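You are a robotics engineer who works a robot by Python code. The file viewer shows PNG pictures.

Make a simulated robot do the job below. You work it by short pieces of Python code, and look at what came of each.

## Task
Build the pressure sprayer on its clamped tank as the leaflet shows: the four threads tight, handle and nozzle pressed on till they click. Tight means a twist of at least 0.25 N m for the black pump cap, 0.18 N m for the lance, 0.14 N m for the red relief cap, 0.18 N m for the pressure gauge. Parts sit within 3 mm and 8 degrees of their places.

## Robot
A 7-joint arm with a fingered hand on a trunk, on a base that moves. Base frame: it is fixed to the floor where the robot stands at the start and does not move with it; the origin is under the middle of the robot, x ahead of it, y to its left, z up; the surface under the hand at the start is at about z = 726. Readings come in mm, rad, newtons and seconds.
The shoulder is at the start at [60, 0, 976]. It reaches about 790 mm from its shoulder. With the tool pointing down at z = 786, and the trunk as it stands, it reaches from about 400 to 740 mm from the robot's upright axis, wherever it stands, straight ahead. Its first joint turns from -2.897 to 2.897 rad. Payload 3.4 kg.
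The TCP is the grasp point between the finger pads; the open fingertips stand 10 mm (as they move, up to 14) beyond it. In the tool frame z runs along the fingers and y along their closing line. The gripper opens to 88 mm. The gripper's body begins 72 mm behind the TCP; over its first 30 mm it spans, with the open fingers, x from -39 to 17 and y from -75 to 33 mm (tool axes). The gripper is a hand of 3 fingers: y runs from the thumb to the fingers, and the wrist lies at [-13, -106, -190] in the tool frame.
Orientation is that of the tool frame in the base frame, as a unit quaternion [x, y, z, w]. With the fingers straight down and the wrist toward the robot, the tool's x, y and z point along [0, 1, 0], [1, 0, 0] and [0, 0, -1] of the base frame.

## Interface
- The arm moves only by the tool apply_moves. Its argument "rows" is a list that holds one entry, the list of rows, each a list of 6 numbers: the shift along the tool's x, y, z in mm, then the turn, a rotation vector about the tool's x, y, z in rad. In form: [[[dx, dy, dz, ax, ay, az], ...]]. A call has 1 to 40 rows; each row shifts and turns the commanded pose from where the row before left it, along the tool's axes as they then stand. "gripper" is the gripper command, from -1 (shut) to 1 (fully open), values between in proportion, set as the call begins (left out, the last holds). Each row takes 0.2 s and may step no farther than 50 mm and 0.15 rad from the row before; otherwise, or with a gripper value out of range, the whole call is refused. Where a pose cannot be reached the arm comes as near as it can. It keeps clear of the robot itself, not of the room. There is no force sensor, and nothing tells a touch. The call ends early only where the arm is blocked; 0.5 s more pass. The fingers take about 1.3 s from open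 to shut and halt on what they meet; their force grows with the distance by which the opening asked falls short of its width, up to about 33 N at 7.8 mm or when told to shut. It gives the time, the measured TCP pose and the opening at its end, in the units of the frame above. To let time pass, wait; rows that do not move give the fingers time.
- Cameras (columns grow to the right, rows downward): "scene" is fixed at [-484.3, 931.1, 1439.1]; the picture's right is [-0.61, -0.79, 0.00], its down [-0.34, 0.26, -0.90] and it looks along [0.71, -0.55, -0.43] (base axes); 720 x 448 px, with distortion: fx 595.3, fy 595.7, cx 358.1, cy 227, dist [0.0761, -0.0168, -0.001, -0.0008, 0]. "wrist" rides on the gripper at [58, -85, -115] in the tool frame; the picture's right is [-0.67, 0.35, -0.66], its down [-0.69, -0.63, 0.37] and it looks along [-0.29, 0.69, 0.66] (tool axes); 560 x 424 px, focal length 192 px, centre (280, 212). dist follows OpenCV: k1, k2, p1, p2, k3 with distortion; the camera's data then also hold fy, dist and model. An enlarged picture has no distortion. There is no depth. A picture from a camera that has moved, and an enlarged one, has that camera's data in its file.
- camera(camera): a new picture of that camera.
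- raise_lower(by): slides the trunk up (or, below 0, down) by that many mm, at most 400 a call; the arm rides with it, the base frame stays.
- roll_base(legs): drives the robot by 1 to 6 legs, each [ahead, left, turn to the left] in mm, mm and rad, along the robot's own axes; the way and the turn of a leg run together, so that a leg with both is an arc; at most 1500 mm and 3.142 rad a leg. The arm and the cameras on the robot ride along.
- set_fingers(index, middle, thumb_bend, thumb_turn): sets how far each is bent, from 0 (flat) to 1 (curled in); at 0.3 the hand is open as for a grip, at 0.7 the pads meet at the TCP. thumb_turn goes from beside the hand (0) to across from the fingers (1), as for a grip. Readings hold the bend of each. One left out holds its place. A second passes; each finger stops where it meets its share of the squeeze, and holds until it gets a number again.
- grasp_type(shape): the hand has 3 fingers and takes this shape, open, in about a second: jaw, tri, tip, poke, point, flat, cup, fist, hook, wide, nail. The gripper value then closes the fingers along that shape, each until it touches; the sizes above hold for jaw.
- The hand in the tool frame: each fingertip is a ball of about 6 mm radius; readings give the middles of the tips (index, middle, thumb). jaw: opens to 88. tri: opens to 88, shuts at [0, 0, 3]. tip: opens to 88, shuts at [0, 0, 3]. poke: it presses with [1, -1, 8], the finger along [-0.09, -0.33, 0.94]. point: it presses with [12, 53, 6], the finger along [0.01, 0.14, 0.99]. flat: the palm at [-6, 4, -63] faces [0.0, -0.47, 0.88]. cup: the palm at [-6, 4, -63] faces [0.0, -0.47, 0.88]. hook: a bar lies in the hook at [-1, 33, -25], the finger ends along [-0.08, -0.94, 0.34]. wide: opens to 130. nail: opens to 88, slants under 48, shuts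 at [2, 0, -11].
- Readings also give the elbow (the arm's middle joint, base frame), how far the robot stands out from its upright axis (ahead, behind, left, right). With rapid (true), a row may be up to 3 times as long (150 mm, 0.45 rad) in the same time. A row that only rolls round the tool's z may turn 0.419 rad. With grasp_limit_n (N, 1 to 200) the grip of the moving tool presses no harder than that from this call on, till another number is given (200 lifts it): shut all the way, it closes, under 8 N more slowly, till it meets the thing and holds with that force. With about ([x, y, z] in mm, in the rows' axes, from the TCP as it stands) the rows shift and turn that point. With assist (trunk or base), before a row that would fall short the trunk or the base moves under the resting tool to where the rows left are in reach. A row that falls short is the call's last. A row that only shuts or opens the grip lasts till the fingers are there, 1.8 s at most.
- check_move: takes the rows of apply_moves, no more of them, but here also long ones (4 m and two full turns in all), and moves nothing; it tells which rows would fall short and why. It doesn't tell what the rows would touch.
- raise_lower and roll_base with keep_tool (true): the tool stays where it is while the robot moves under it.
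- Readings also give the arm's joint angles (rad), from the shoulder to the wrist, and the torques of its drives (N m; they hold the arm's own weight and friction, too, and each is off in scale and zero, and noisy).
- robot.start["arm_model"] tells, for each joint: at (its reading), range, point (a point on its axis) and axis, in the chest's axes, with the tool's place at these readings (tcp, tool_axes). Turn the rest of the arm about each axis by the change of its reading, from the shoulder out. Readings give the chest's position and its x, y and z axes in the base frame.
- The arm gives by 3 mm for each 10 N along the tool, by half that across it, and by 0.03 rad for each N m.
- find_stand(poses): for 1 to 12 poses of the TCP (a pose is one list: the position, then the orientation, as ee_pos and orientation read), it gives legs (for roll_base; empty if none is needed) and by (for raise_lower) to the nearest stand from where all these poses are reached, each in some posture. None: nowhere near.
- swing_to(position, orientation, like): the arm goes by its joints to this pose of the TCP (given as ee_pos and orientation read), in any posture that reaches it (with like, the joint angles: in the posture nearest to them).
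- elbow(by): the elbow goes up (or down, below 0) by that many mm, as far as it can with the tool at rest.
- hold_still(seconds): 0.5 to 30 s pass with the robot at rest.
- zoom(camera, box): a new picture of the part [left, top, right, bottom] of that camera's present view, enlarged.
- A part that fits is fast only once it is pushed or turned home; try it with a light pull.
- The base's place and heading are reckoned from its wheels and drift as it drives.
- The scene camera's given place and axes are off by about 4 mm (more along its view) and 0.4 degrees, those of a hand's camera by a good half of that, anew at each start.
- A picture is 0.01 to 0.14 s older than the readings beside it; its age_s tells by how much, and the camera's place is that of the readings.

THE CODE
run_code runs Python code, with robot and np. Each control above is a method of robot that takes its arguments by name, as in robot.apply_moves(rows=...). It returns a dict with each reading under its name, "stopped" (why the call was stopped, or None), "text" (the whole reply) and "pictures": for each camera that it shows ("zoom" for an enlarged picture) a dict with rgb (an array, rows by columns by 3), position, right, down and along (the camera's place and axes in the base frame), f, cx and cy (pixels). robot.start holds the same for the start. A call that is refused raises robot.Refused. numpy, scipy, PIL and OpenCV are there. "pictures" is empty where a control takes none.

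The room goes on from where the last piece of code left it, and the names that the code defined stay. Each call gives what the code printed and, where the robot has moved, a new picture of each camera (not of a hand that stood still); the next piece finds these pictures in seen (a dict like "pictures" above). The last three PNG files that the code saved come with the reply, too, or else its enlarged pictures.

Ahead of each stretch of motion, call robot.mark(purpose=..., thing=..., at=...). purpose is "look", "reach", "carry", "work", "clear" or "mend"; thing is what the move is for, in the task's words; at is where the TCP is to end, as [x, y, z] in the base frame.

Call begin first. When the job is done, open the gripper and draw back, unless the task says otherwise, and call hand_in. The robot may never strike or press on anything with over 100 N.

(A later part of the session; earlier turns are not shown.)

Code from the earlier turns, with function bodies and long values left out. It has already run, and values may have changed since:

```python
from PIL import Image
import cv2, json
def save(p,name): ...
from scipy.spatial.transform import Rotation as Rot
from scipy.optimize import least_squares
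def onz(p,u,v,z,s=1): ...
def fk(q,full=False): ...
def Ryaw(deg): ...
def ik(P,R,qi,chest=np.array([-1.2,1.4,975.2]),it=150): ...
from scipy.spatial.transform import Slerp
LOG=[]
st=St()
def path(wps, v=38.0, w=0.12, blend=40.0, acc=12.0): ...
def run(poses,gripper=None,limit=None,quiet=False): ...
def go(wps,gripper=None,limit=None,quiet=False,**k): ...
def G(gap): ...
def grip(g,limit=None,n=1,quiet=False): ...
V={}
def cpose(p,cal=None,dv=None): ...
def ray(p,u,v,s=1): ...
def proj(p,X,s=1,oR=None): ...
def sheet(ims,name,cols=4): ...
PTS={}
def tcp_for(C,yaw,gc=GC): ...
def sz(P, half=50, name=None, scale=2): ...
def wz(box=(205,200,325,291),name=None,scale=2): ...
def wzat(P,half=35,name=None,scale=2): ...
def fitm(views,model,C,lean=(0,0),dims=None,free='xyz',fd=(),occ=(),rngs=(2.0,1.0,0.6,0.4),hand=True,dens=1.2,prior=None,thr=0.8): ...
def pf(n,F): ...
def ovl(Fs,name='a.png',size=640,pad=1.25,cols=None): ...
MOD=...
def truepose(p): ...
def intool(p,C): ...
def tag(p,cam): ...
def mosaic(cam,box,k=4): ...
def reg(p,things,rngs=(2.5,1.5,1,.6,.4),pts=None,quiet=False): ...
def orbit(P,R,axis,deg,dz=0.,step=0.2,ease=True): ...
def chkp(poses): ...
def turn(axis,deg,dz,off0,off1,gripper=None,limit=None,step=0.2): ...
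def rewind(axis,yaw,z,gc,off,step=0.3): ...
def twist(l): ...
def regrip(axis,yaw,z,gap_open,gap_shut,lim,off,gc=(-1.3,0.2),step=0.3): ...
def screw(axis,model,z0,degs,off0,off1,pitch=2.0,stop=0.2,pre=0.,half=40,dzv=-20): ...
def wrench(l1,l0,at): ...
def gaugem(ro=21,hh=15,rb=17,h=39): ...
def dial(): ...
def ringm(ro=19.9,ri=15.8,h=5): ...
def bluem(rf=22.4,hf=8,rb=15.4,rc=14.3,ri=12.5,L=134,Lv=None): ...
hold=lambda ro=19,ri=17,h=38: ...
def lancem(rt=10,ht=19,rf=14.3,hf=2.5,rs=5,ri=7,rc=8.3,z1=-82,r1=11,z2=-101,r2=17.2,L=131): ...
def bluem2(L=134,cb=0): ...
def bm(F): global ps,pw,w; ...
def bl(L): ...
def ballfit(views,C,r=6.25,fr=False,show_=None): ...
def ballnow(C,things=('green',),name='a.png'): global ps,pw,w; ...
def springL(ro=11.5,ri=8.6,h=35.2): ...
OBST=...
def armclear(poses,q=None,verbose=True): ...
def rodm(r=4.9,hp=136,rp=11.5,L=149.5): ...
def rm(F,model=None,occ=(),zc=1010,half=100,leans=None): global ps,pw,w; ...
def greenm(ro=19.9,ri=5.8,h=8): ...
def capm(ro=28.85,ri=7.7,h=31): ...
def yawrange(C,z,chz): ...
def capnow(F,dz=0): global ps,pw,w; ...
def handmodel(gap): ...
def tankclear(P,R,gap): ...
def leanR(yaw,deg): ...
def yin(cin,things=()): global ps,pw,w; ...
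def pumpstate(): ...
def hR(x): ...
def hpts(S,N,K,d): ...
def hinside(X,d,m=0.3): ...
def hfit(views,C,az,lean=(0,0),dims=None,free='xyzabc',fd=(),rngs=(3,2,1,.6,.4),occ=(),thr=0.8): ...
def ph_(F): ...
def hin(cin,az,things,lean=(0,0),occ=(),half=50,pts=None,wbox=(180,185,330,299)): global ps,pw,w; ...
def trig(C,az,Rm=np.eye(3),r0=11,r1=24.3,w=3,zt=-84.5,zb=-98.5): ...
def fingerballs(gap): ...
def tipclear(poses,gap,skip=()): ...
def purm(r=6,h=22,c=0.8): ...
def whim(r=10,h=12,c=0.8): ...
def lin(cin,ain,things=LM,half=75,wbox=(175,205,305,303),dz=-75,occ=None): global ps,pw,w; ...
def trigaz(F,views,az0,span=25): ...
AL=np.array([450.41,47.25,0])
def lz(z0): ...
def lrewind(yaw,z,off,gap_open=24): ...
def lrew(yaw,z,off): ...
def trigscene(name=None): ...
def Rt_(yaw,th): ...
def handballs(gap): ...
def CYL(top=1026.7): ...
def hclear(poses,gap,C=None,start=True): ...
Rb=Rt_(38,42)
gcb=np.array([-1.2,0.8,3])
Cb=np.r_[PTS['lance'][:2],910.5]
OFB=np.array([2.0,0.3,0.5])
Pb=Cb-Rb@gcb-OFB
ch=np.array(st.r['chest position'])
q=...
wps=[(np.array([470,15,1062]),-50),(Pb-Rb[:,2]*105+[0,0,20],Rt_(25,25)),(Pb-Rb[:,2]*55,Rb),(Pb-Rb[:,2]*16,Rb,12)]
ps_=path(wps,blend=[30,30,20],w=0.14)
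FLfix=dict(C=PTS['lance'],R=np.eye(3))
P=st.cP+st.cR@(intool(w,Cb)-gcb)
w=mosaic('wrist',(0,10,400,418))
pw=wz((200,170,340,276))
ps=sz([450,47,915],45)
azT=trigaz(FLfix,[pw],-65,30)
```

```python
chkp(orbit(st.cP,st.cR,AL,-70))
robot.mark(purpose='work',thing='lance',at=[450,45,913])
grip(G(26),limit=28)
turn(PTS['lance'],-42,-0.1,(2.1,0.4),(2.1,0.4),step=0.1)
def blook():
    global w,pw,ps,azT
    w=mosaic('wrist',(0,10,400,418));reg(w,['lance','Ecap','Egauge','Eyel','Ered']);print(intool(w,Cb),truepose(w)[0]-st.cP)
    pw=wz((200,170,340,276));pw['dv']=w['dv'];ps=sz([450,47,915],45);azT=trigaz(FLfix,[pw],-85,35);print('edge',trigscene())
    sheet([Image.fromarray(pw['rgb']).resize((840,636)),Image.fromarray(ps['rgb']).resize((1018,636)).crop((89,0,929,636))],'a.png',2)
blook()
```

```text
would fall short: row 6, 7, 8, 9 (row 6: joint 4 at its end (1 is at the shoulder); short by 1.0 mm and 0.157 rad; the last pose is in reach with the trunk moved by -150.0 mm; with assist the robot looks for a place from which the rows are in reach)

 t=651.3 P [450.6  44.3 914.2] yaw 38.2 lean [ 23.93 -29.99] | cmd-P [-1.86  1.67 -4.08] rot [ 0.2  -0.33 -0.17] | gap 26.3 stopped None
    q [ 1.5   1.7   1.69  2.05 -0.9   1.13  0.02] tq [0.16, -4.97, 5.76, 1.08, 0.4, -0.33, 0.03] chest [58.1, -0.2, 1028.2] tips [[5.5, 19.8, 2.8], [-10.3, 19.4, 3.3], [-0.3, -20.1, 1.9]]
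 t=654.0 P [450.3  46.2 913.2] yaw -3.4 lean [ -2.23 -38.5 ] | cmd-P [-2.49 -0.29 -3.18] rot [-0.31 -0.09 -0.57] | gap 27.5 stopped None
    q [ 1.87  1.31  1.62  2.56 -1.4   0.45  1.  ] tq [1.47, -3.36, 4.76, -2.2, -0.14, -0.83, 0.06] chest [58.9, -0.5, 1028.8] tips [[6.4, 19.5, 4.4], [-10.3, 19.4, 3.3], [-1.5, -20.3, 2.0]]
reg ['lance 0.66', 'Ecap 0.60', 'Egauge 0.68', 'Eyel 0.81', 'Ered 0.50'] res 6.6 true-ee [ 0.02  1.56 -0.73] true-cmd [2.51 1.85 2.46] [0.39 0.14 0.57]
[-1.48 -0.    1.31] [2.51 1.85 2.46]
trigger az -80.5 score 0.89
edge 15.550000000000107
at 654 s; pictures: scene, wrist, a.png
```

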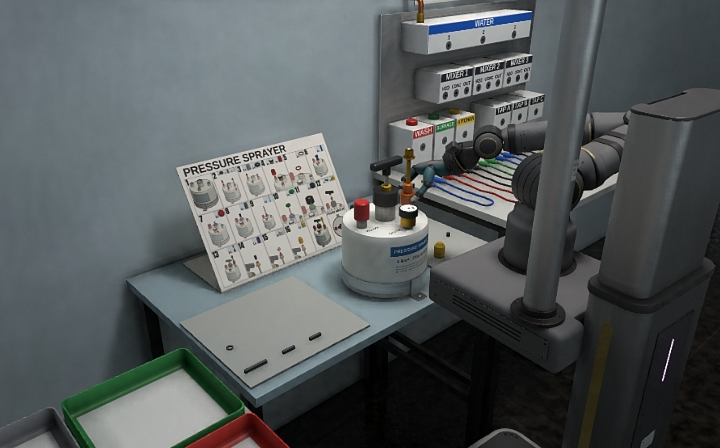

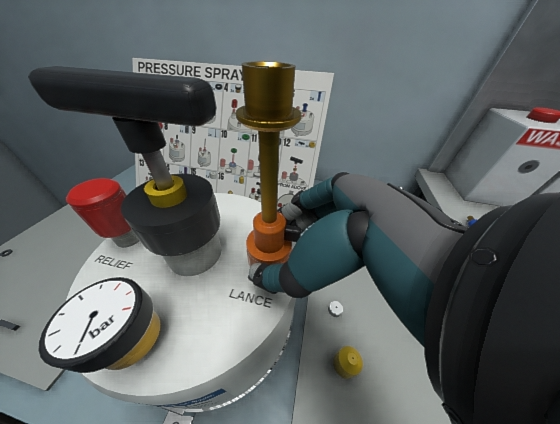

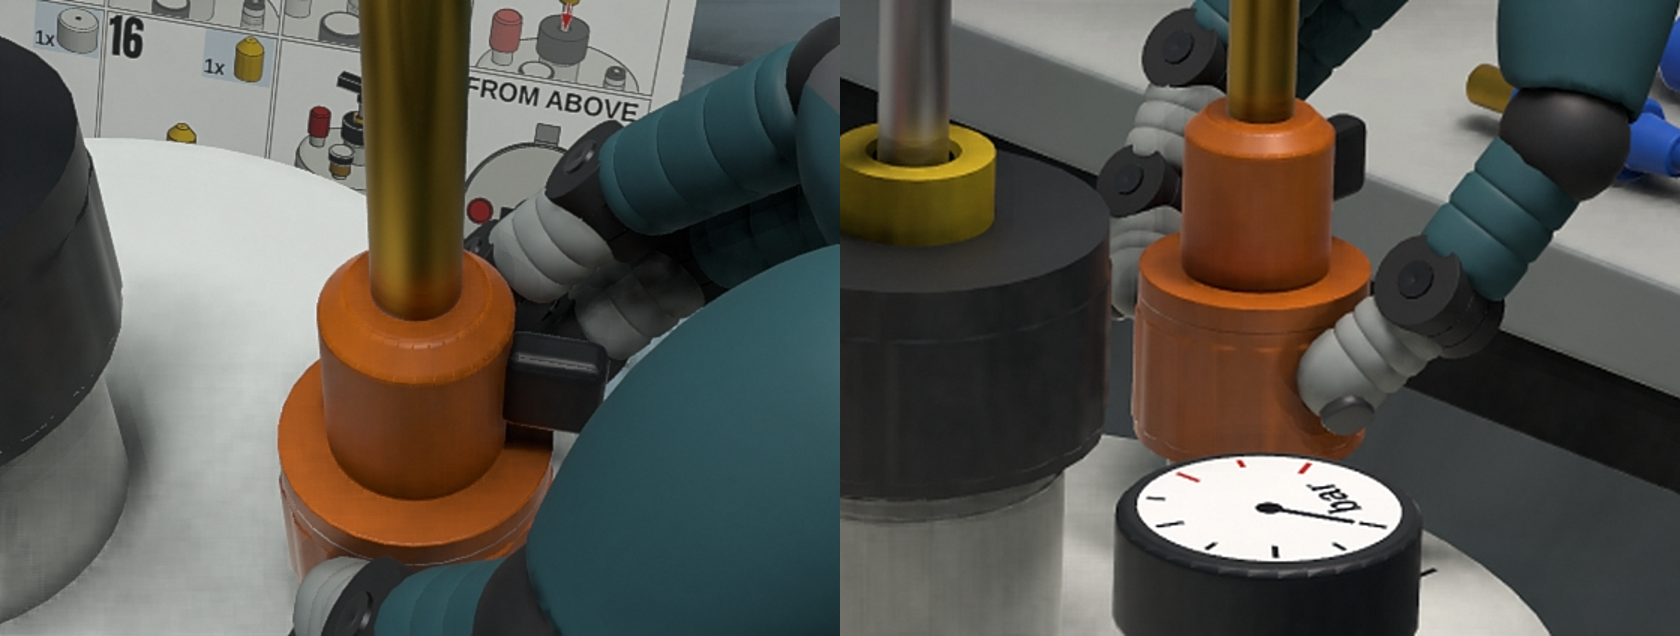

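```python
def relrot(pa,pb):
    # rotation of the wrist camera in pa relative to pb (deg, base axes), from tracked scene features
    ga,gb=[cv2.cvtColor(p['rgb'],cv2.COLOR_RGB2GRAY) for p in (pa,pb)];m=np.full(gb.shape,255,np.uint8)
    cv2.fillPoly(m,[np.array([[940,1000],[1050,800],[1300,620],[1648,600],[1648,1420],[1400,1130],[1050,1240],[930,1180]],np.int32)],0)
    f=cv2.goodFeaturesToTrack(gb,900,0.02,12,mask=m);g,s,e=cv2.calcOpticalFlowPyrLK(gb,ga,f,None,winSize=(25,25),maxLevel=3);ok=s[:,0]>0;f,g=f[ok,0],g[ok,0]
    X=[];U=[];n_=np.cross(PTS['leafbr']-np.array([640.,400,724.5]),[0.5,0,0.866]);
    for (u,v),uv in zip(f,g):
        o,d=ray(pb,u,v);c=[]
        t=(881-o[2])/d[2];x=o+t*d
        if t>0 and np.hypot(x[0]-445.7,x[1]-119.1)<115: c.append(t)
        t=((PTS['leafbr']-o)@n_)/(d@n_);x=o+t*d
        if t>0 and 40<x[1]<420 and 724<x[2]<1000: c.append(t)
        t=(726-o[2])/d[2]
        if t>0 and t<700: c.append(t)
        if not c: continue
        x=o+min(c)*d;tt=np.linspace(0,min(c),120)[:,None];Q=o+tt*d
        if any(((np.hypot(Q[:,0]-a,Q[:,1]-b)<r+4)&(Q[:,2]>z0-3)&(Q[:,2]<z1+3)).any() for n,(a,b,r,z0,z1) in dict(CYL(),red=(441.3,191,17.2,881,941.3),rod=(445.5,119,10,950,1003)).items() if n!='tank'): continue
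        X.append(x);U.append(uv)
    X,U=np.array(X),np.array(U);sc=np.array([1,1,1,.002,.002,.002])
    s=least_squares(lambda dv:(proj(pa,X,oR=cpose(pa,dv=dv))-U).ravel(),pa['dv'],loss='cauchy',f_scale=0.4,x_scale=sc)
    Pa,Ra=truepose(dict(pa,dv=s.x));Pb_,Rb_=truepose(pb);rv=np.degrees(Rot.from_matrix(Ra@Rb_.T).as_rotvec())
    print('n',len(X),'med res %.2f'%np.median(abs(s.fun)),'shift',Pa-Pb_,'rot',rv,'-> twist %.2f N m'%(rv[2]/1.72));return rv
w_l=w;ll=LOG[-1]
grip(G(38));w=mosaic('wrist',(0,10,400,418));reg(w,['lance','Ecap','Egauge','Eyel','Ered']);relrot(w_l,w);print(wrench(ll,LOG[-1],Cb),'edge',trigscene(),intool(w,Cb))
```

```text
t=655.1 P [450.8  44.4 913.6] yaw -3.6 lean [ -2.36 -38.44] | cmd-P [-2.99  1.51 -3.58] rot [-0.23 -0.08 -0.39] | gap 35.9 stopped None
    q [ 1.88  1.31  1.62  2.56 -1.4   0.45  1.  ] tq [0.13, -3.28, 4.29, -0.96, -0.02, -0.85, 0.01] chest [58.9, -0.8, 1028.8] tips [[5.0, 24.7, 3.9], [-10.6, 24.1, 4.2], [-0.4, -24.6, 1.8]]
reg ['lance 0.68', 'Ecap 0.57', 'Egauge 0.65', 'Eyel 0.84', 'Ered 0.52'] res 6.9 true-ee [-0.13  1.71 -0.67] true-cmd [2.86 0.2  2.91] [0.34 0.08 0.28]
n 212 med res 0.10 shift [-0.29  1.44 -0.29] rot [0.05 0.07 0.33] -> twist 0.19 N m
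(array([-1.7 , -3.95,  2.93, -0.01, -0.  , -0.11]), array([1.76, 1.18, 1.42, 0.26, 0.28, 0.31])) edge 15.350000000000104 [-0.59 -0.46  2.74]
at 655 s; pictures: scene, wrist, 2645_zoom.png, 2646_zoom.png, 2647_zoom.png
```

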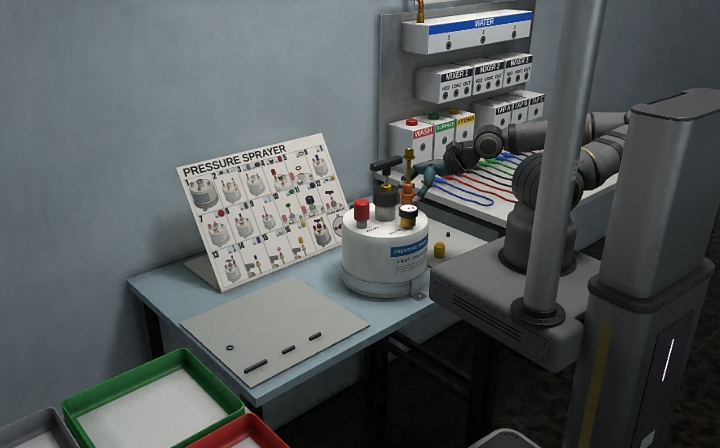

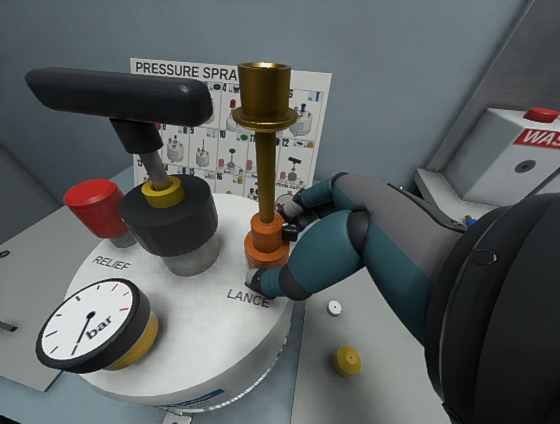

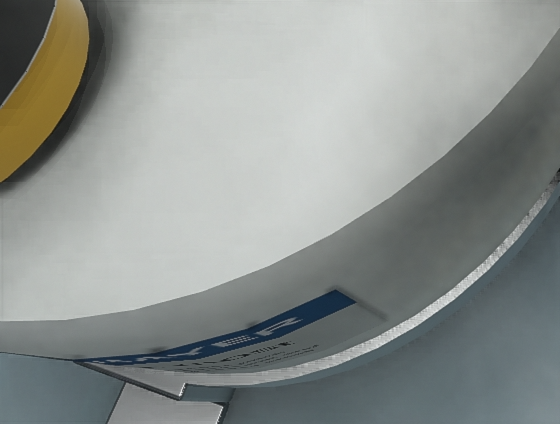

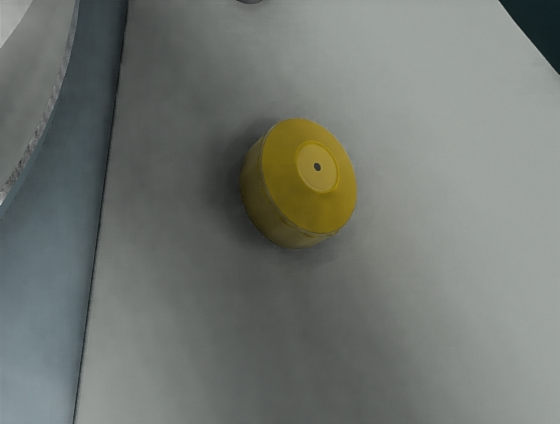

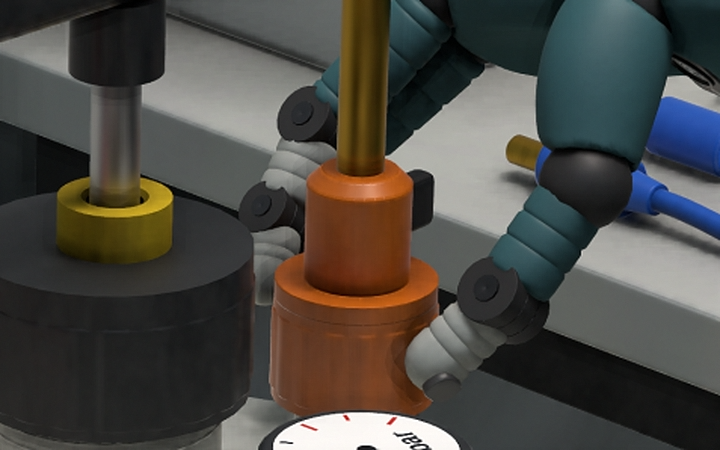

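```python
ps_=orbit(st.cP+[2.8,0.2,0],st.cR,PTS['lance'],44,0,0.14);n=len(ps_)
ps_=[(p-[2.8-0.5*(i+1)/n,0.2+0.2*(i+1)/n,0],r) for i,(p,r) in enumerate(ps_)]
hclear(ps_,46);run(ps_,gripper=G(46))
w=mosaic('wrist',(0,10,400,418));reg(w,['lance','Ecap','Egauge','Eyel']);ci=intool(w,Cb);print(ci,truepose(w)[0]-st.cP,'edge',trigscene('a.png'))
```

```text
{'ltop': (42.8, 7), 'flange': (37.8, 7), 'stem': (28.5, 5), 'lneck': (14.0, 0), 'lbase': (3.2, 0), 'trig': (15.1, 7), 'pump': (18.8, 7), 'gauge': (50.9, 0), 'tank': (13.9, 0), 'bar': (58.5, 7)}
 t=657.2 P [451.   45.6 913.6] yaw 40.1 lean [ 25.03 -29.47] | cmd-P [-1.77  0.73 -3.58] rot [-0.19 -0.46 -0.09] | gap 44.3 stopped None
    q [ 1.48  1.71  1.68  2.02 -0.89  1.16 -0.01] tq [-0.11, -4.53, 5.97, 0.5, 0.42, -0.38, -0.01] chest [59.9, 0.3, 1030.6] tips [[4.9, 28.8, 3.9], [-10.1, 28.7, 3.9], [-0.4, -28.4, 1.8]]
reg ['lance 0.64', 'Ecap 0.37', 'Egauge 0.73', 'Eyel 0.74'] res 7.4 true-ee [ 0.04  2.4  -0.7 ] true-cmd [1.81 1.67 2.89] [0.5  0.37 0.21]
[-1.53 -0.85  1.86] [1.81 1.67 2.89] edge 15.350000000000104
at 657 s; pictures: scene, wrist, a.png
```

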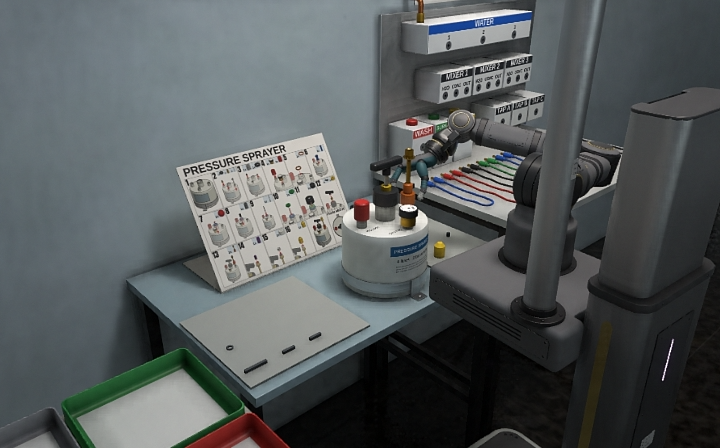

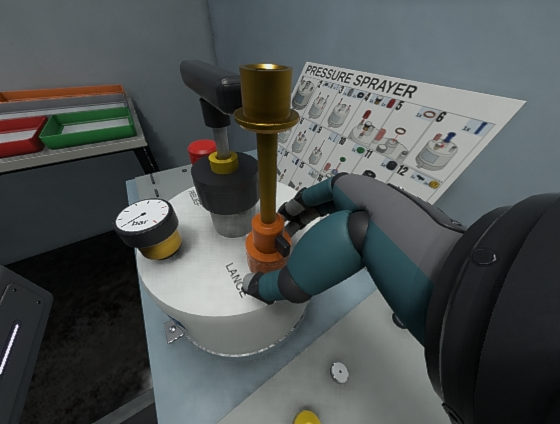

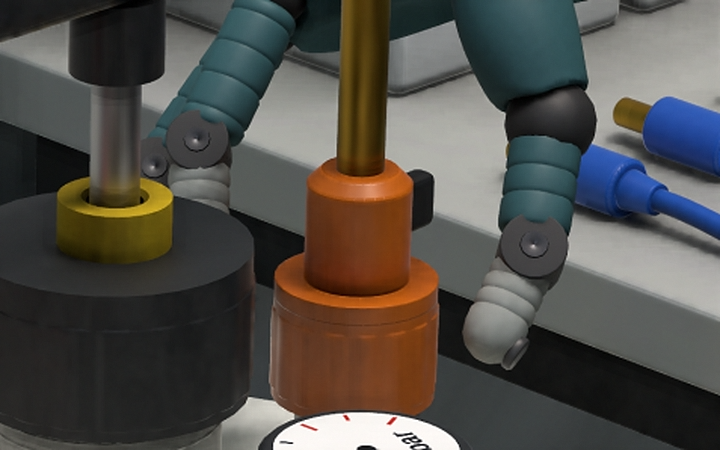

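```python
grip(G(22),limit=31)
turn(PTS['lance'],-27,0,(1.8,1.2),(2.4,1.0),step=0.08)
blook();w_l=w;ll=LOG[-1]
```

```text
t=658.7 P [450.9  46.  914. ] yaw 40.4 lean [ 25.15 -29.32] | cmd-P [-1.67  0.33 -3.98] rot [-0.15 -0.43 -0.37] | gap 22.7 stopped None
    q [ 1.47  1.71  1.68  2.02 -0.89  1.16 -0.01] tq [0.07, -4.43, 5.67, 0.49, 0.3, -0.14, 0.01] chest [59.8, 0.4, 1030.7] tips [[4.3, 19.7, 2.4], [-9.7, 19.1, 2.5], [-0.6, -20.3, 2.0]]
 t=661.0 P [449.6  48.5 912.9] yaw 13.8 lean [  9.33 -37.25] | cmd-P [-1.06 -2.3  -2.88] rot [-0.02 -0.29 -0.76] | gap 26.4 stopped None
    q [ 1.75  1.57  1.62  2.36 -1.11  0.75  0.46] tq [1.59, -4.31, 5.16, -1.8, -0.18, -0.65, 0.11] chest [58.9, 0.5, 1032.6] tips [[6.7, 18.3, 3.1], [-9.6, 20.2, 2.8], [-1.9, -20.1, 2.0]]
reg ['lance 0.63', 'Ecap 0.53', 'Egauge 0.64', 'Eyel 0.80', 'Ered 0.50'] res 8.4 true-ee [0.27 0.9  0.14] true-cmd [1.34 3.2  3.02] [0.29 0.19 0.81]
[-3.12 -0.02  0.6 ] [1.34 3.2  3.02]
trigger az -99.2 score 0.77
edge 17.75000000000014
at 661 s; pictures: scene, wrist, a.png
```

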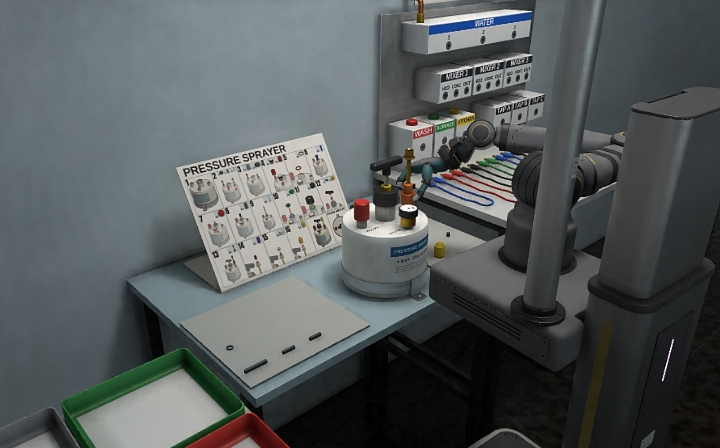

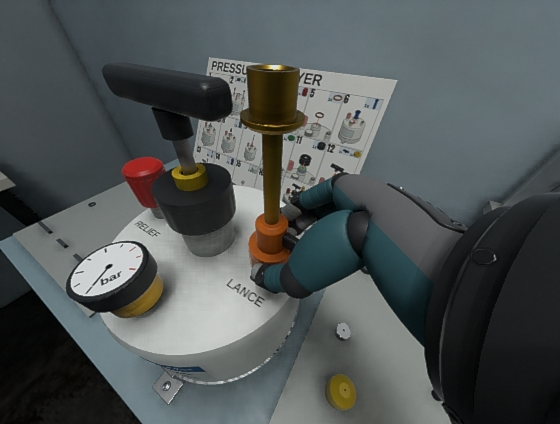

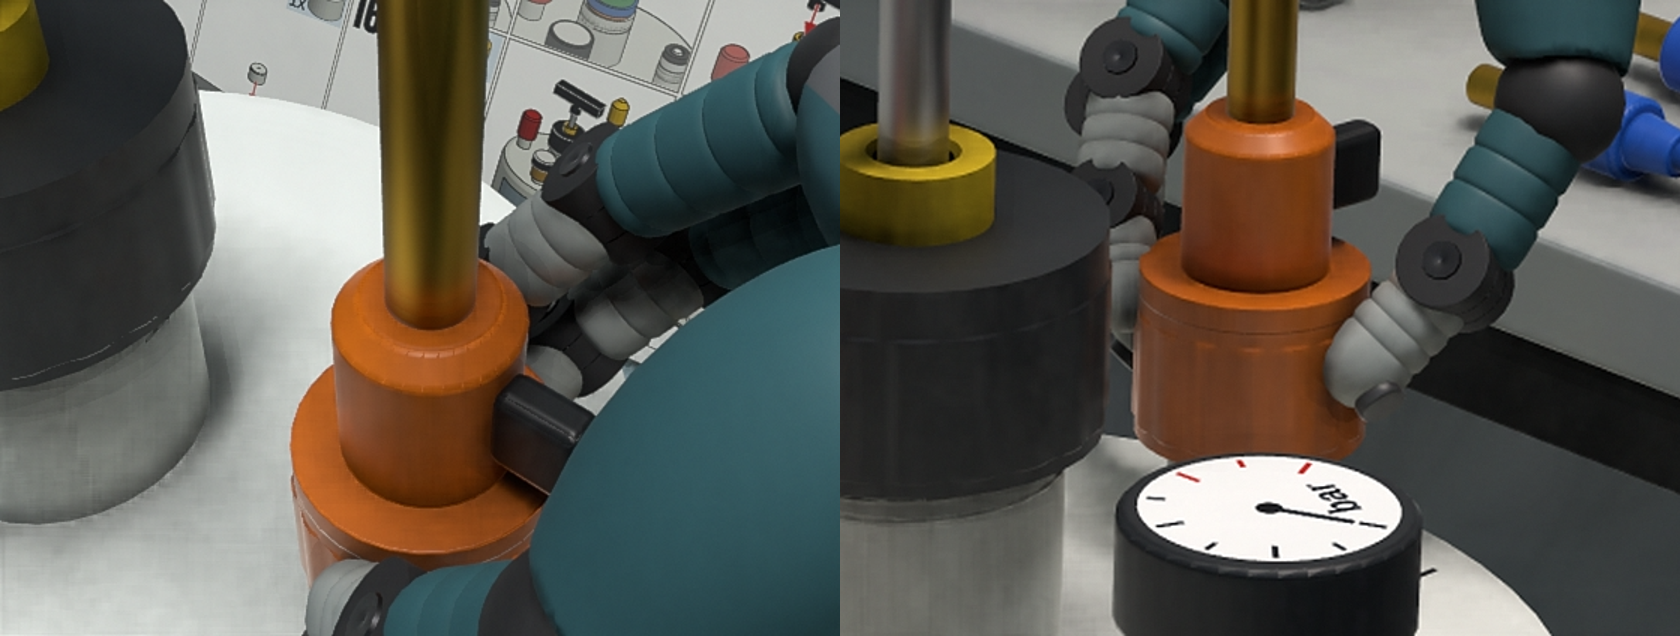

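```python
robot.mark(purpose='clear',thing='lance',at=[462,0,965])
grip(G(48));w=mosaic('wrist',(0,10,400,418));reg(w,['lance','Ecap','Egauge','Eyel','Ered']);relrot(w_l,w);print(wrench(ll,LOG[-1],Cb)[0],'edge',trigscene('a.png'),intool(w,Cb))
V['w16']=w;save(w,'b.png')
```

```text
t=662.3 P [449.5  45.6 914.6] yaw 13.3 lean [  9.02 -37.33] | cmd-P [-0.96  0.6  -4.58] rot [-0.02 -0.31 -0.25] | gap 47.7 stopped None
    q [ 1.75  1.57  1.62  2.37 -1.12  0.74  0.46] tq [0.05, -3.76, 5.27, 0.06, 0.17, -0.74, 0.02] chest [58.6, -0.3, 1033.4] tips [[4.9, 29.1, 4.1], [-9.8, 29.9, 3.8], [0.5, -29.8, 3.0]]
reg ['lance 0.65', 'Ecap 0.52', 'Egauge 0.65', 'Eyel 0.80', 'Ered 0.48'] res 8.0 true-ee [ 0.86  1.57 -1.57] true-cmd [1.82 0.97 3.01] [0.2  0.27 0.31]
n 258 med res 0.08 shift [-0.49  2.17 -0.04] rot [ 0.08 -0.07  0.52] -> twist 0.30 N m
[ 1.12 -4.65 -0.32  0.22  0.18  0.06] edge 17.500000000000135 [-1.42  0.04  2.13]
at 662 s; pictures: scene, wrist, a.png, b.png
```

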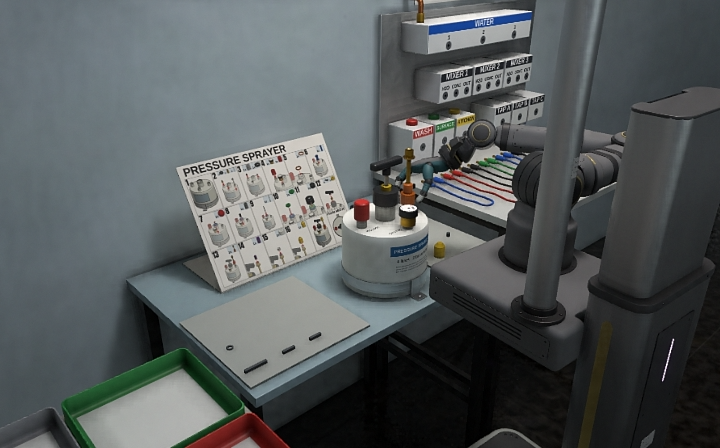

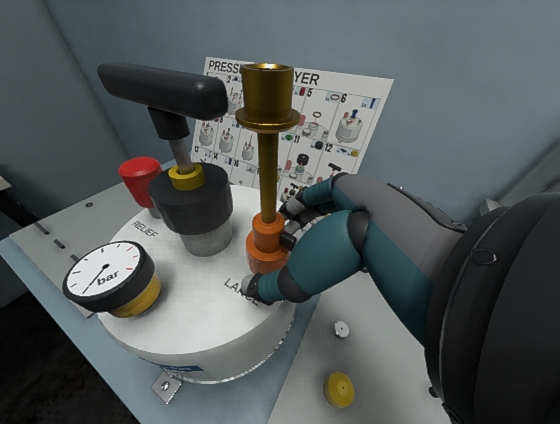

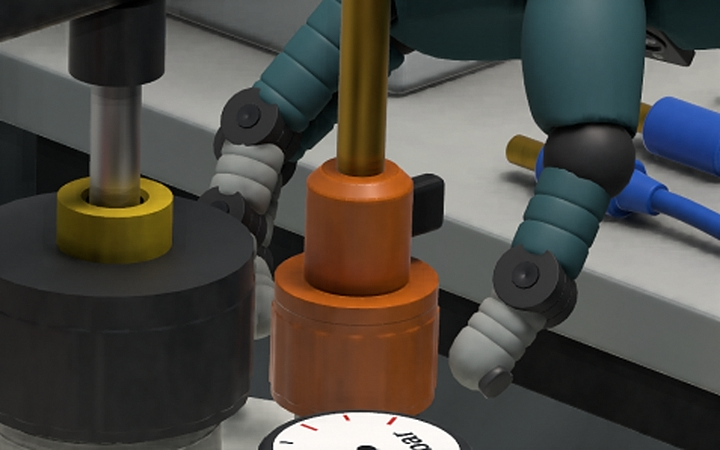

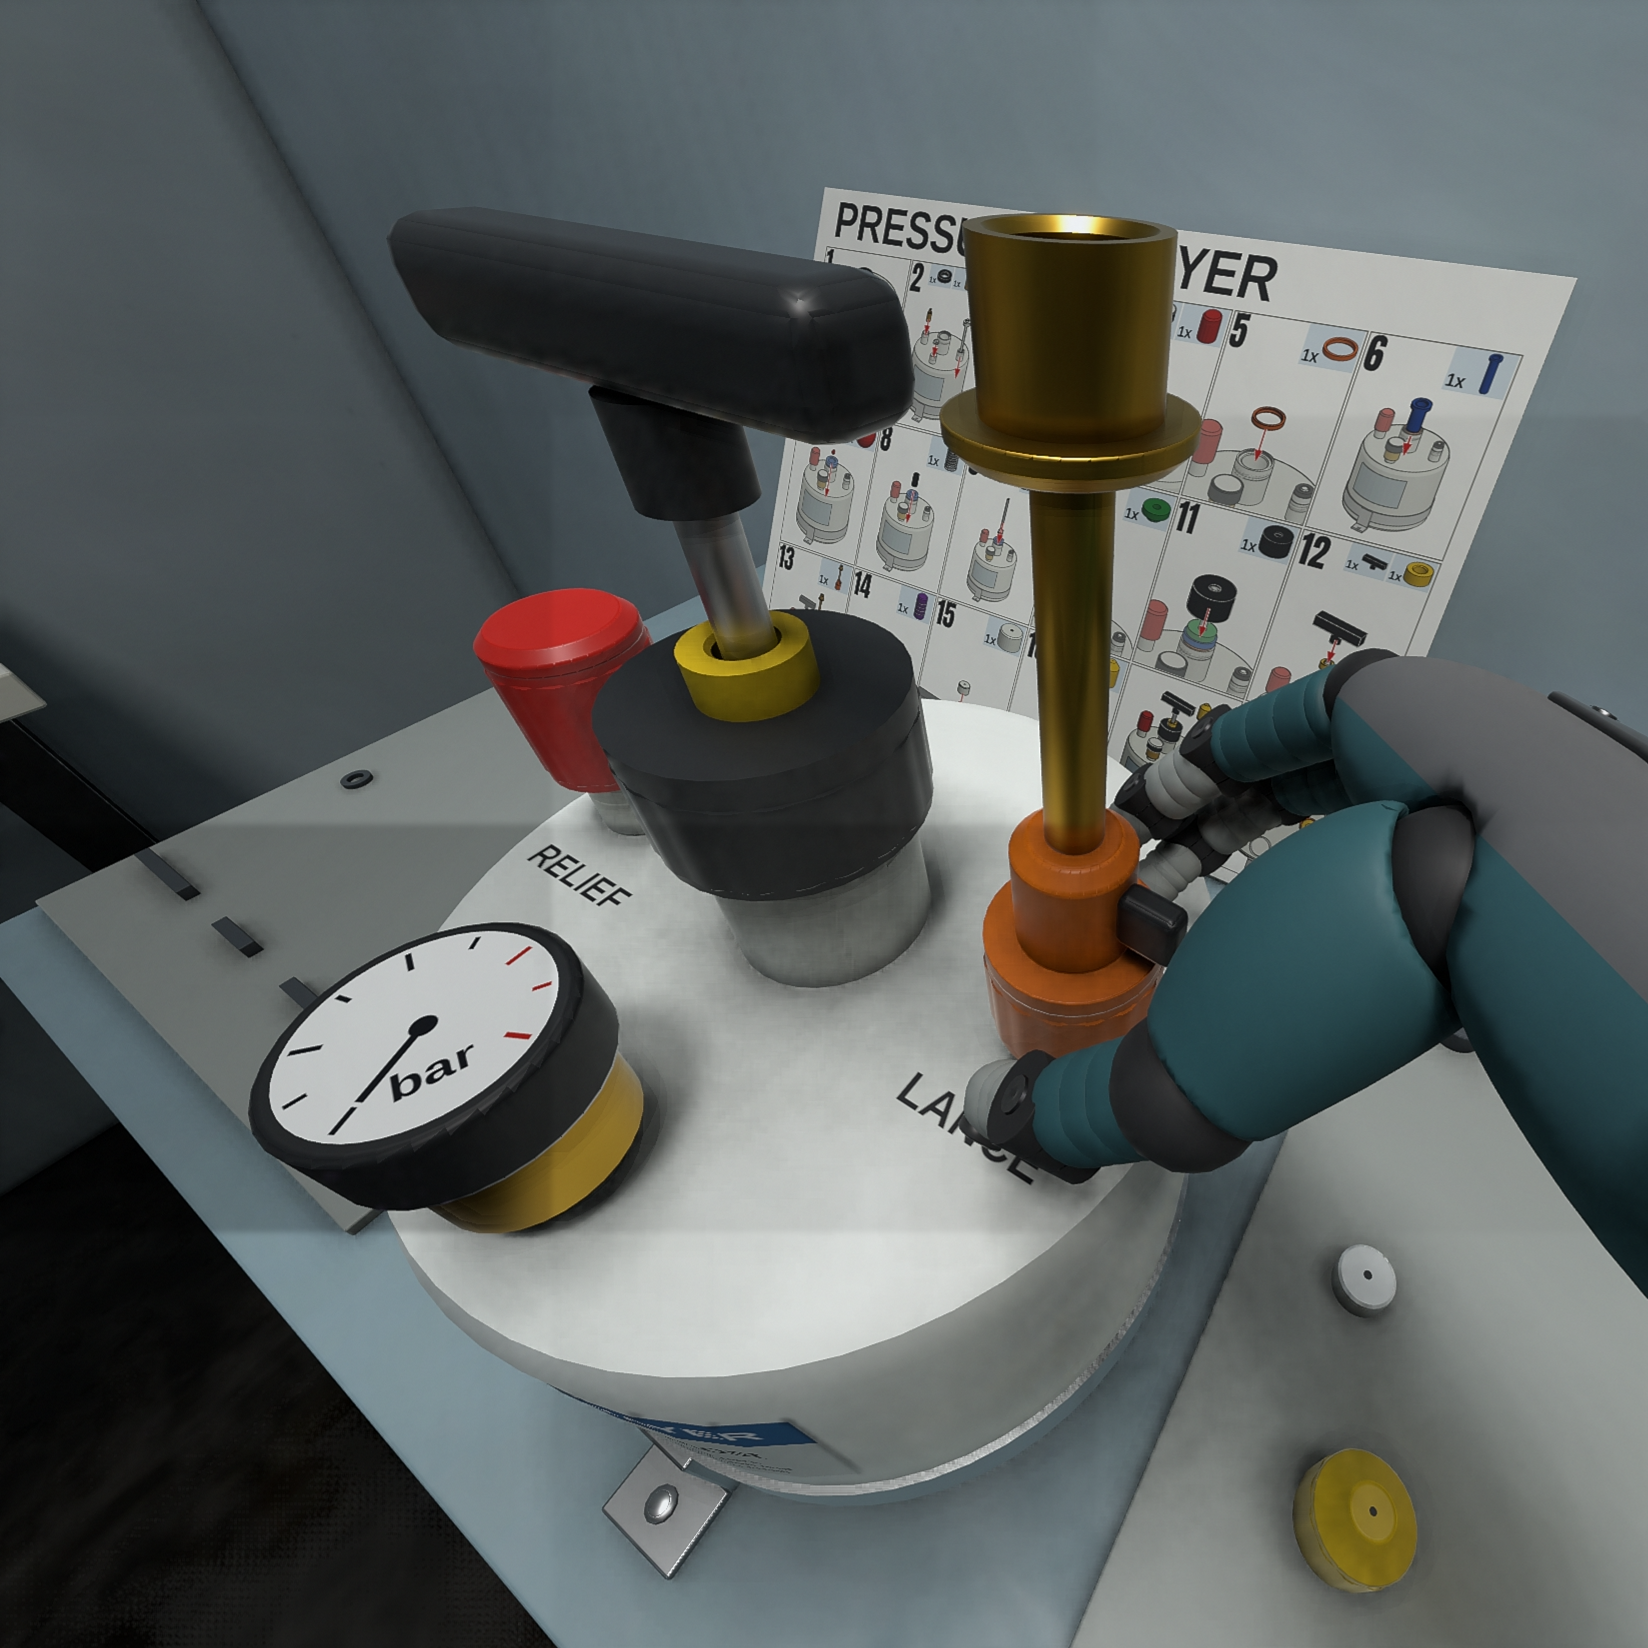

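```python
def holm(r=20,h=35,ri=16): return [(ri,r,-h,0,'tisb')]
Fh_=fitm([V['w14'],V['w15']],holm,[745.9,-32.5,762],dims=dict(r=19.5,h=35,ri=16),free='xyz',fd=('r','ri'),hand=False,rngs=(5,3,2,1,.6));pf('holder',Fh_);ovl([Fh_],'a.png',480)
OBST['lanceT']=(450.3,47.55,14,1026.7);OBST['holder']=(Fh_['C'][0],Fh_['C'][1],Fh_['dims']['r'],Fh_['C'][2])
def CYL2(top=1026.7):
    C=CYL(top);x,y,r,z=OBST['holder'];C['holder']=(x,y,r,727,z);C['purple']=(687,-51.9,6.3,727,750.1);C['white']=(501.6,-40.4,9.9,727,739);C['nozzle']=(438.1,-58.2,15,727,765.2);return C
gcp=np.array([-1.7,1.4,3]);yw=-28
Pg=tcp_for(PTS['purple']-[0,0,5.3],yw,gcp)-[1.7,0.3,1.5]
wps=[(st.cP-st.cR[:,2]*60+[6,0,0],st.cR,16),([570,-35,905],Rt_(-5,18)),(Pg+[-12,0,65],yw),(Pg+[0,0,17],yw,14)]
ps_=path(wps,blend=[22,50,25]);print(len(ps_),Pg);chkp(ps_);hclear(ps_[:6],48,CYL2());hclear(ps_[3:]+[(Pg,Ryaw(yw))],24,CYL2(),start=False);armclear(ps_)
```

```text
holder C [745.52 -32.26 767.07] lean [0. 0.] {'r': 19.36, 'h': 35.0, 'ri': 15.81} inl [0.47, 0.37]
19 [684.86 -50.04 746.3 ]
every row is in reach

{'ltop': (43.2, 0), 'flange': (38.2, 0), 'stem': (25.8, 2), 'lneck': (12.3, 1), 'lbase': (4.7, 0), 'trig': (17.4, 2), 'pump': (34.0, 0), 'gauge': (59.6, 0), 'tank': (15.7, 0), 'bar': (67.6, 0), 'holder': (260.3, 5), 'purple': (244.0, 5), 'white': (176.0, 0), 'nozzle': (160.4, 0)}
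{'ltop': (33.1, 6), 'flange': (33.8, 6), 'stem': (25.6, 0), 'lneck': (19.5, 0), 'lbase': (21.7, 0), 'trig': (11.2, 0), 'pump': (65.9, 0), 'gauge': (98.3, 0), 'tank': (51.4, 0), 'bar': (67.8, 6), 'holder': (10.3, 16), 'purple': (3.4, 16), 'white': (136.8, 16), 'nozzle': (160.8, 6)}
{'red': (165, 18, 7), 'gauge': (103, 0, 19), 'pump': (82, 0, 18), 'lanceport': (48, 0, 19), 'tank': (65, 18, 12), 'handleA': (76, 18, 5), 'handleB': (45, 18, 6), 'handleC': (108, 18, 5), 'lanceT': (6, 18, 6), 'holder': (61, 18, 18)} q [-0.03  0.95 -0.08  1.45 -0.96  0.28  1.37]
at 662 s; pictures: scene, wrist, a.png
```

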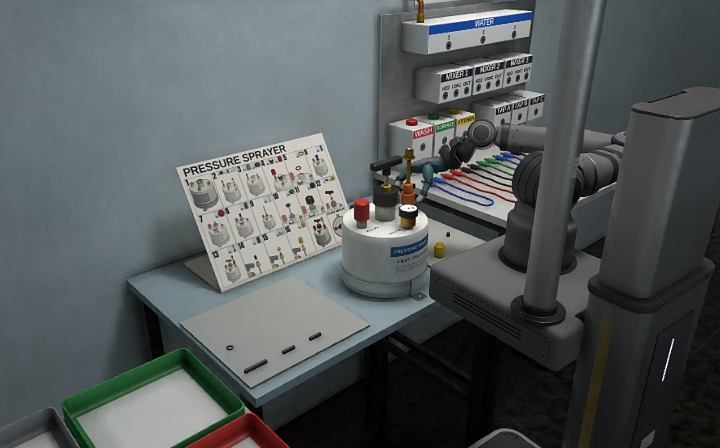

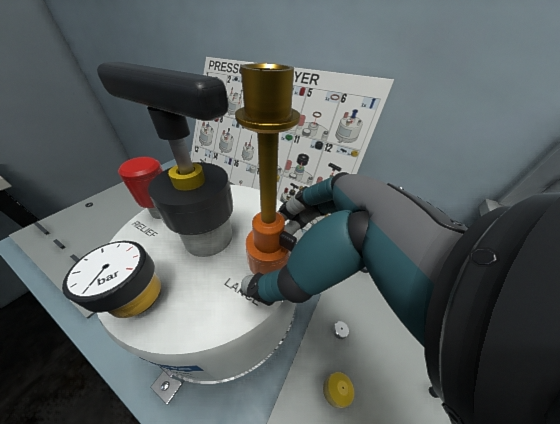

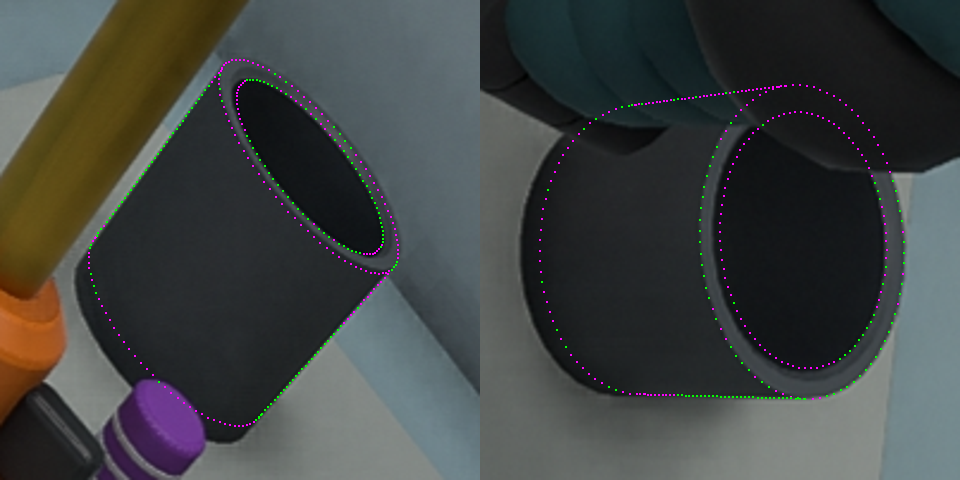

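```python
p=V['s5'] if 's5' in V else None
p0=tag(dict(robot.start['pictures']['scene']),'scene')
im=Image.fromarray(p0['rgb']).crop((360,90,500,200)).resize((1120,880),Image.BICUBIC);im.save('a.png')
pz=sz([760,-260,850],110);save(pz,'b.png')
for yw in (55,62,70):
    Pg=tcp_for(PTS['purple']-[0,0,5.3],yw,gcp)-[1.7,0.3,1.5]
    wps=[(st.cP-st.cR[:,2]*60+[6,0,0],st.cR,16),([570,-25,905],Rt_(35,18)),(Pg+[-12,0,65],yw),(Pg+[0,0,17],yw,14)]
    ps_=path(wps,blend=[22,50,25]);print(yw,len(ps_),Pg,Pg+Ryaw(yw)@[-13,-106,-190]);chkp(ps_+[(Pg,Ryaw(yw))]);hclear(ps_[3:]+[(Pg,Ryaw(yw))],22,CYL2(),start=False);armclear(ps_)
```

```text
55 19 [683.1  -52.37 746.3 ] [ 632.95 -146.66  936.3 ]
every row is in reach

{'ltop': (56.1, 0), 'flange': (51.1, 0), 'stem': (25.1, 0), 'lneck': (19.0, 0), 'lbase': (21.4, 0), 'trig': (10.6, 0), 'pump': (65.7, 0), 'gauge': (98.6, 0), 'tank': (51.5, 0), 'bar': (74.5, 0), 'holder': (5.2, 16), 'purple': (3.0, 16), 'white': (130.8, 16), 'nozzle': (146.1, 16)}
{'red': (165, 0, 18), 'gauge': (103, 0, 19), 'pump': (82, 0, 18), 'lanceport': (48, 0, 19), 'tank': (71, 0, 19), 'handleA': (98, 0, 18), 'handleB': (65, 0, 18), 'handleC': (131, 0, 18), 'lanceT': (26, 0, 18), 'holder': (61, 18, 18)} q [ 0.7   1.42  0.96  0.95 -0.41  0.85 -1.22]
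62 19 [683.14 -52.64 746.3 ] [ 644.86 -152.33  936.3 ]
every row is in reach

{'ltop': (56.4, 0), 'flange': (51.4, 0), 'stem': (26.2, 0), 'lneck': (20.1, 0), 'lbase': (23.0, 0), 'trig': (11.7, 0), 'pump': (67.3, 0), 'gauge': (100.4, 0), 'tank': (52.9, 0), 'bar': (75.0, 0), 'holder': (8.8, 16), 'purple': (3.1, 16), 'white': (137.1, 16), 'nozzle': (152.5, 16)}
{'red': (166, 0, 18), 'gauge': (104, 0, 19), 'pump': (82, 0, 18), 'lanceport': (48, 0, 19), 'tank': (72, 0, 19), 'handleA': (98, 0, 18), 'handleB': (65, 0, 18), 'handleC': (132, 0, 18), 'lanceT': (26, 0, 18), 'holder': (62, 18, 18)} q [ 0.63  1.46  0.94  0.8  -0.35  0.98 -1.37]
70 20 [683.22 -52.93 746.3 ] [ 659.19 -156.99  936.3 ]
every row is in reach

{'ltop': (56.4, 0), 'flange': (51.4, 0), 'stem': (26.3, 0), 'lneck': (20.2, 0), 'lbase': (23.0, 0), 'trig': (11.7, 0), 'pump': (67.3, 0), 'gauge': (100.4, 0), 'tank': (52.9, 0), 'bar': (75.0, 0), 'holder': (13.5, 17), 'purple': (3.2, 17), 'white': (145.6, 9), 'nozzle': (161.5, 17)}
{'red': (166, 0, 18), 'gauge': (104, 0, 19), 'pump': (82, 0, 18), 'lanceport': (48, 0, 19), 'tank': (72, 0, 19), 'handleA': (98, 0, 18), 'handleB': (65, 0, 18), 'handleC': (132, 0, 18), 'lanceT': (26, 0, 18), 'holder': (63, 19, 18)} q [ 0.52  1.53  0.91  0.56 -0.29  1.17 -1.53]
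at 662 s; pictures: scene, wrist, a.png, b.png
```

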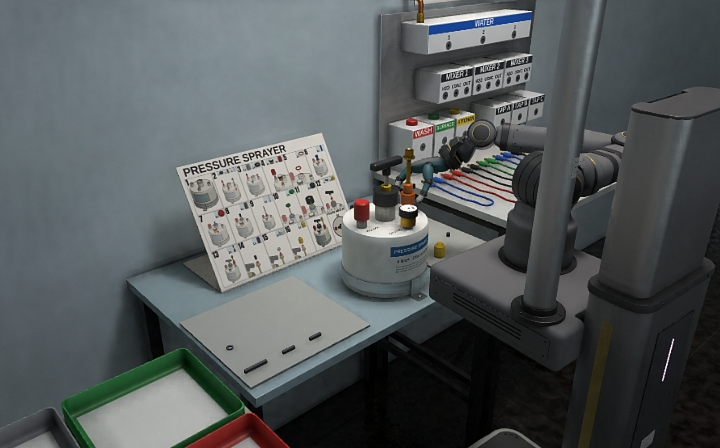

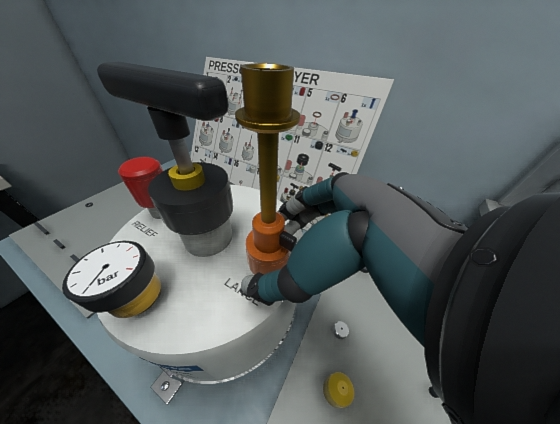

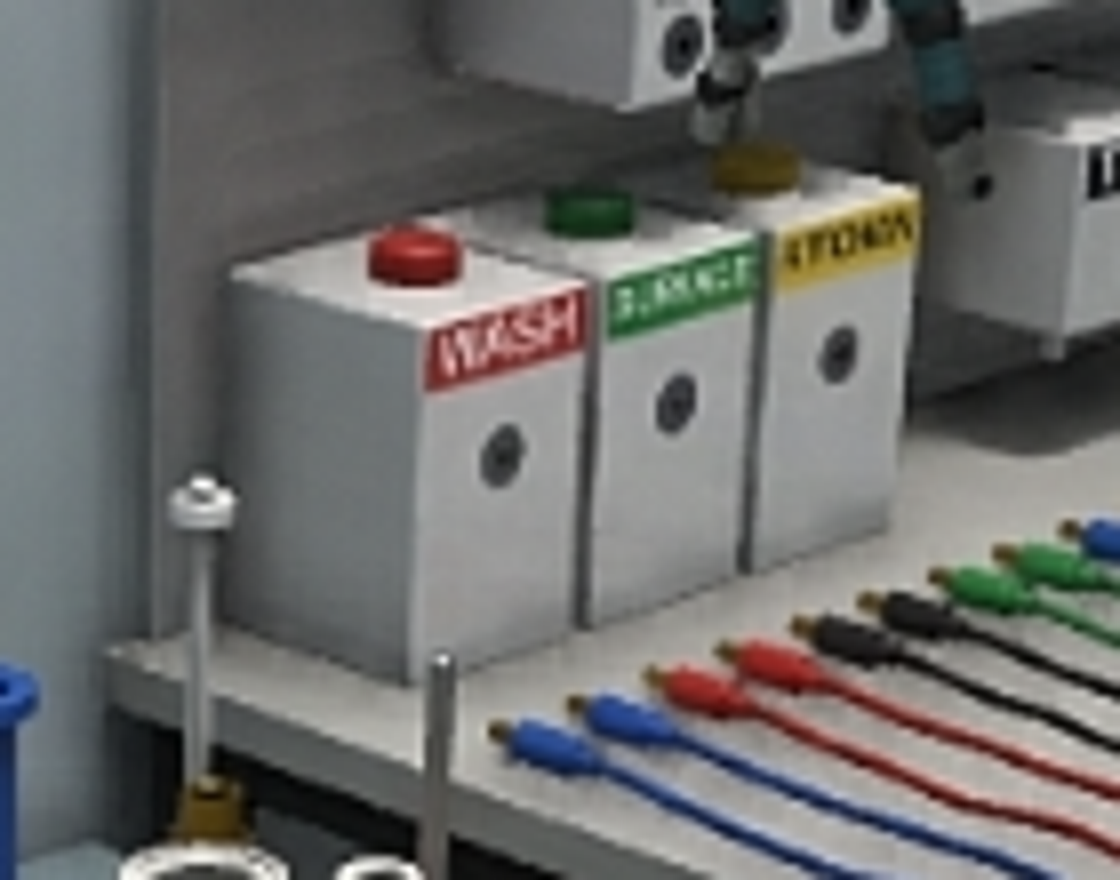

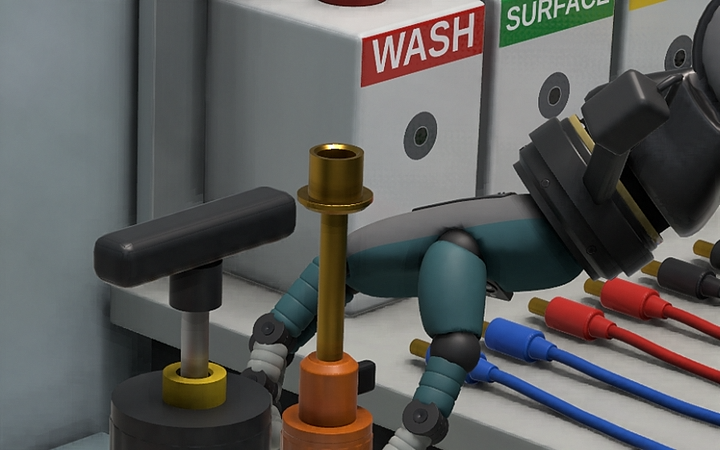

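```python
print(onz(pz,354,317,801),onz(pz,205,277,801),onz(pz,112,292,801))
c=onz(pz,354,317,801);o,d=ray(pz,360,38);t=np.hypot(*(c-o)[:2])/np.hypot(*d[:2]);print(o+t*d)
```

```text
[ 761.01 -259.87  801.  ] [ 851.41 -240.05  801.  ] [ 863.71 -188.63  801.  ]
[ 762.6  -258.2   943.44]
at 662 s; pictures: none, as the robot has not moved
```

```python
yw=62
Pg=tcp_for(PTS['purple']-[0,0,5.3],yw,gcp)-[1.7,1.0,1.5]
wps=[(st.cP-st.cR[:,2]*60+[6,0,0],st.cR,16),([570,-25,905],Rt_(35,18)),(Pg+[-12,0,85],yw),(Pg+[0,0,42],yw,18)]
ps_=path(wps,blend=[22,50,25]);hclear(ps_,48,CYL2())
robot.mark(purpose='reach',thing='purple filter',at=[float(x) for x in Pg])
run(ps_)
w=mosaic('wrist',(0,10,400,418));reg(w,['purple','white']);V['w17']=w
pw=wzat(PTS['purple']-[0,0,10],35);pw['dv']=w['dv'];Fp=fitm([pw],MOD['purple'],PTS['purple'],free='xy');pf('purple',Fp);print(intool(pw,Fp['C']));ovl([Fp],'a.png',600,pad=2)
```

```text
{'ltop': (43.2, 0), 'flange': (38.2, 0), 'stem': (25.8, 2), 'lneck': (12.3, 1), 'lbase': (4.7, 0), 'trig': (17.4, 2), 'pump': (34.1, 0), 'gauge': (59.7, 0), 'tank': (15.8, 0), 'bar': (67.6, 0), 'holder': (21.0, 17), 'purple': (34.7, 17), 'white': (148.2, 11), 'nozzle': (156.4, 9)}
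 t=666.4 P [686.6 -53.4 790.4] yaw 61.9 lean [ 0.56 -0.14] | cmd-P [-3.46  0.06 -2.1 ] rot [-0.14 -0.56  0.13] | gap 47.5 stopped None
    q [ 0.71  1.71  1.66  0.79 -1.16  1.22 -1.12] tq [-0.07, -8.39, 4.08, 0.93, 0.25, -0.34, -0.01] chest [58.9, 0.1, 1032.7] tips [[4.9, 29.1, 4.1], [-9.8, 29.9, 3.8], [0.5, -29.8, 3.0]]
reg ['purple 0.67'] res 0.1 true-ee [-1.04  0.71 -0.4 ] true-cmd [2.41 0.65 1.7 ] [0.07 0.42 0.04]
purple C [686.93 -52.1  750.1 ] lean [0. 0.] {} inl [0.6]
[-1.22  1.26 39.89]
at 666 s; pictures: scene, wrist, a.png
```

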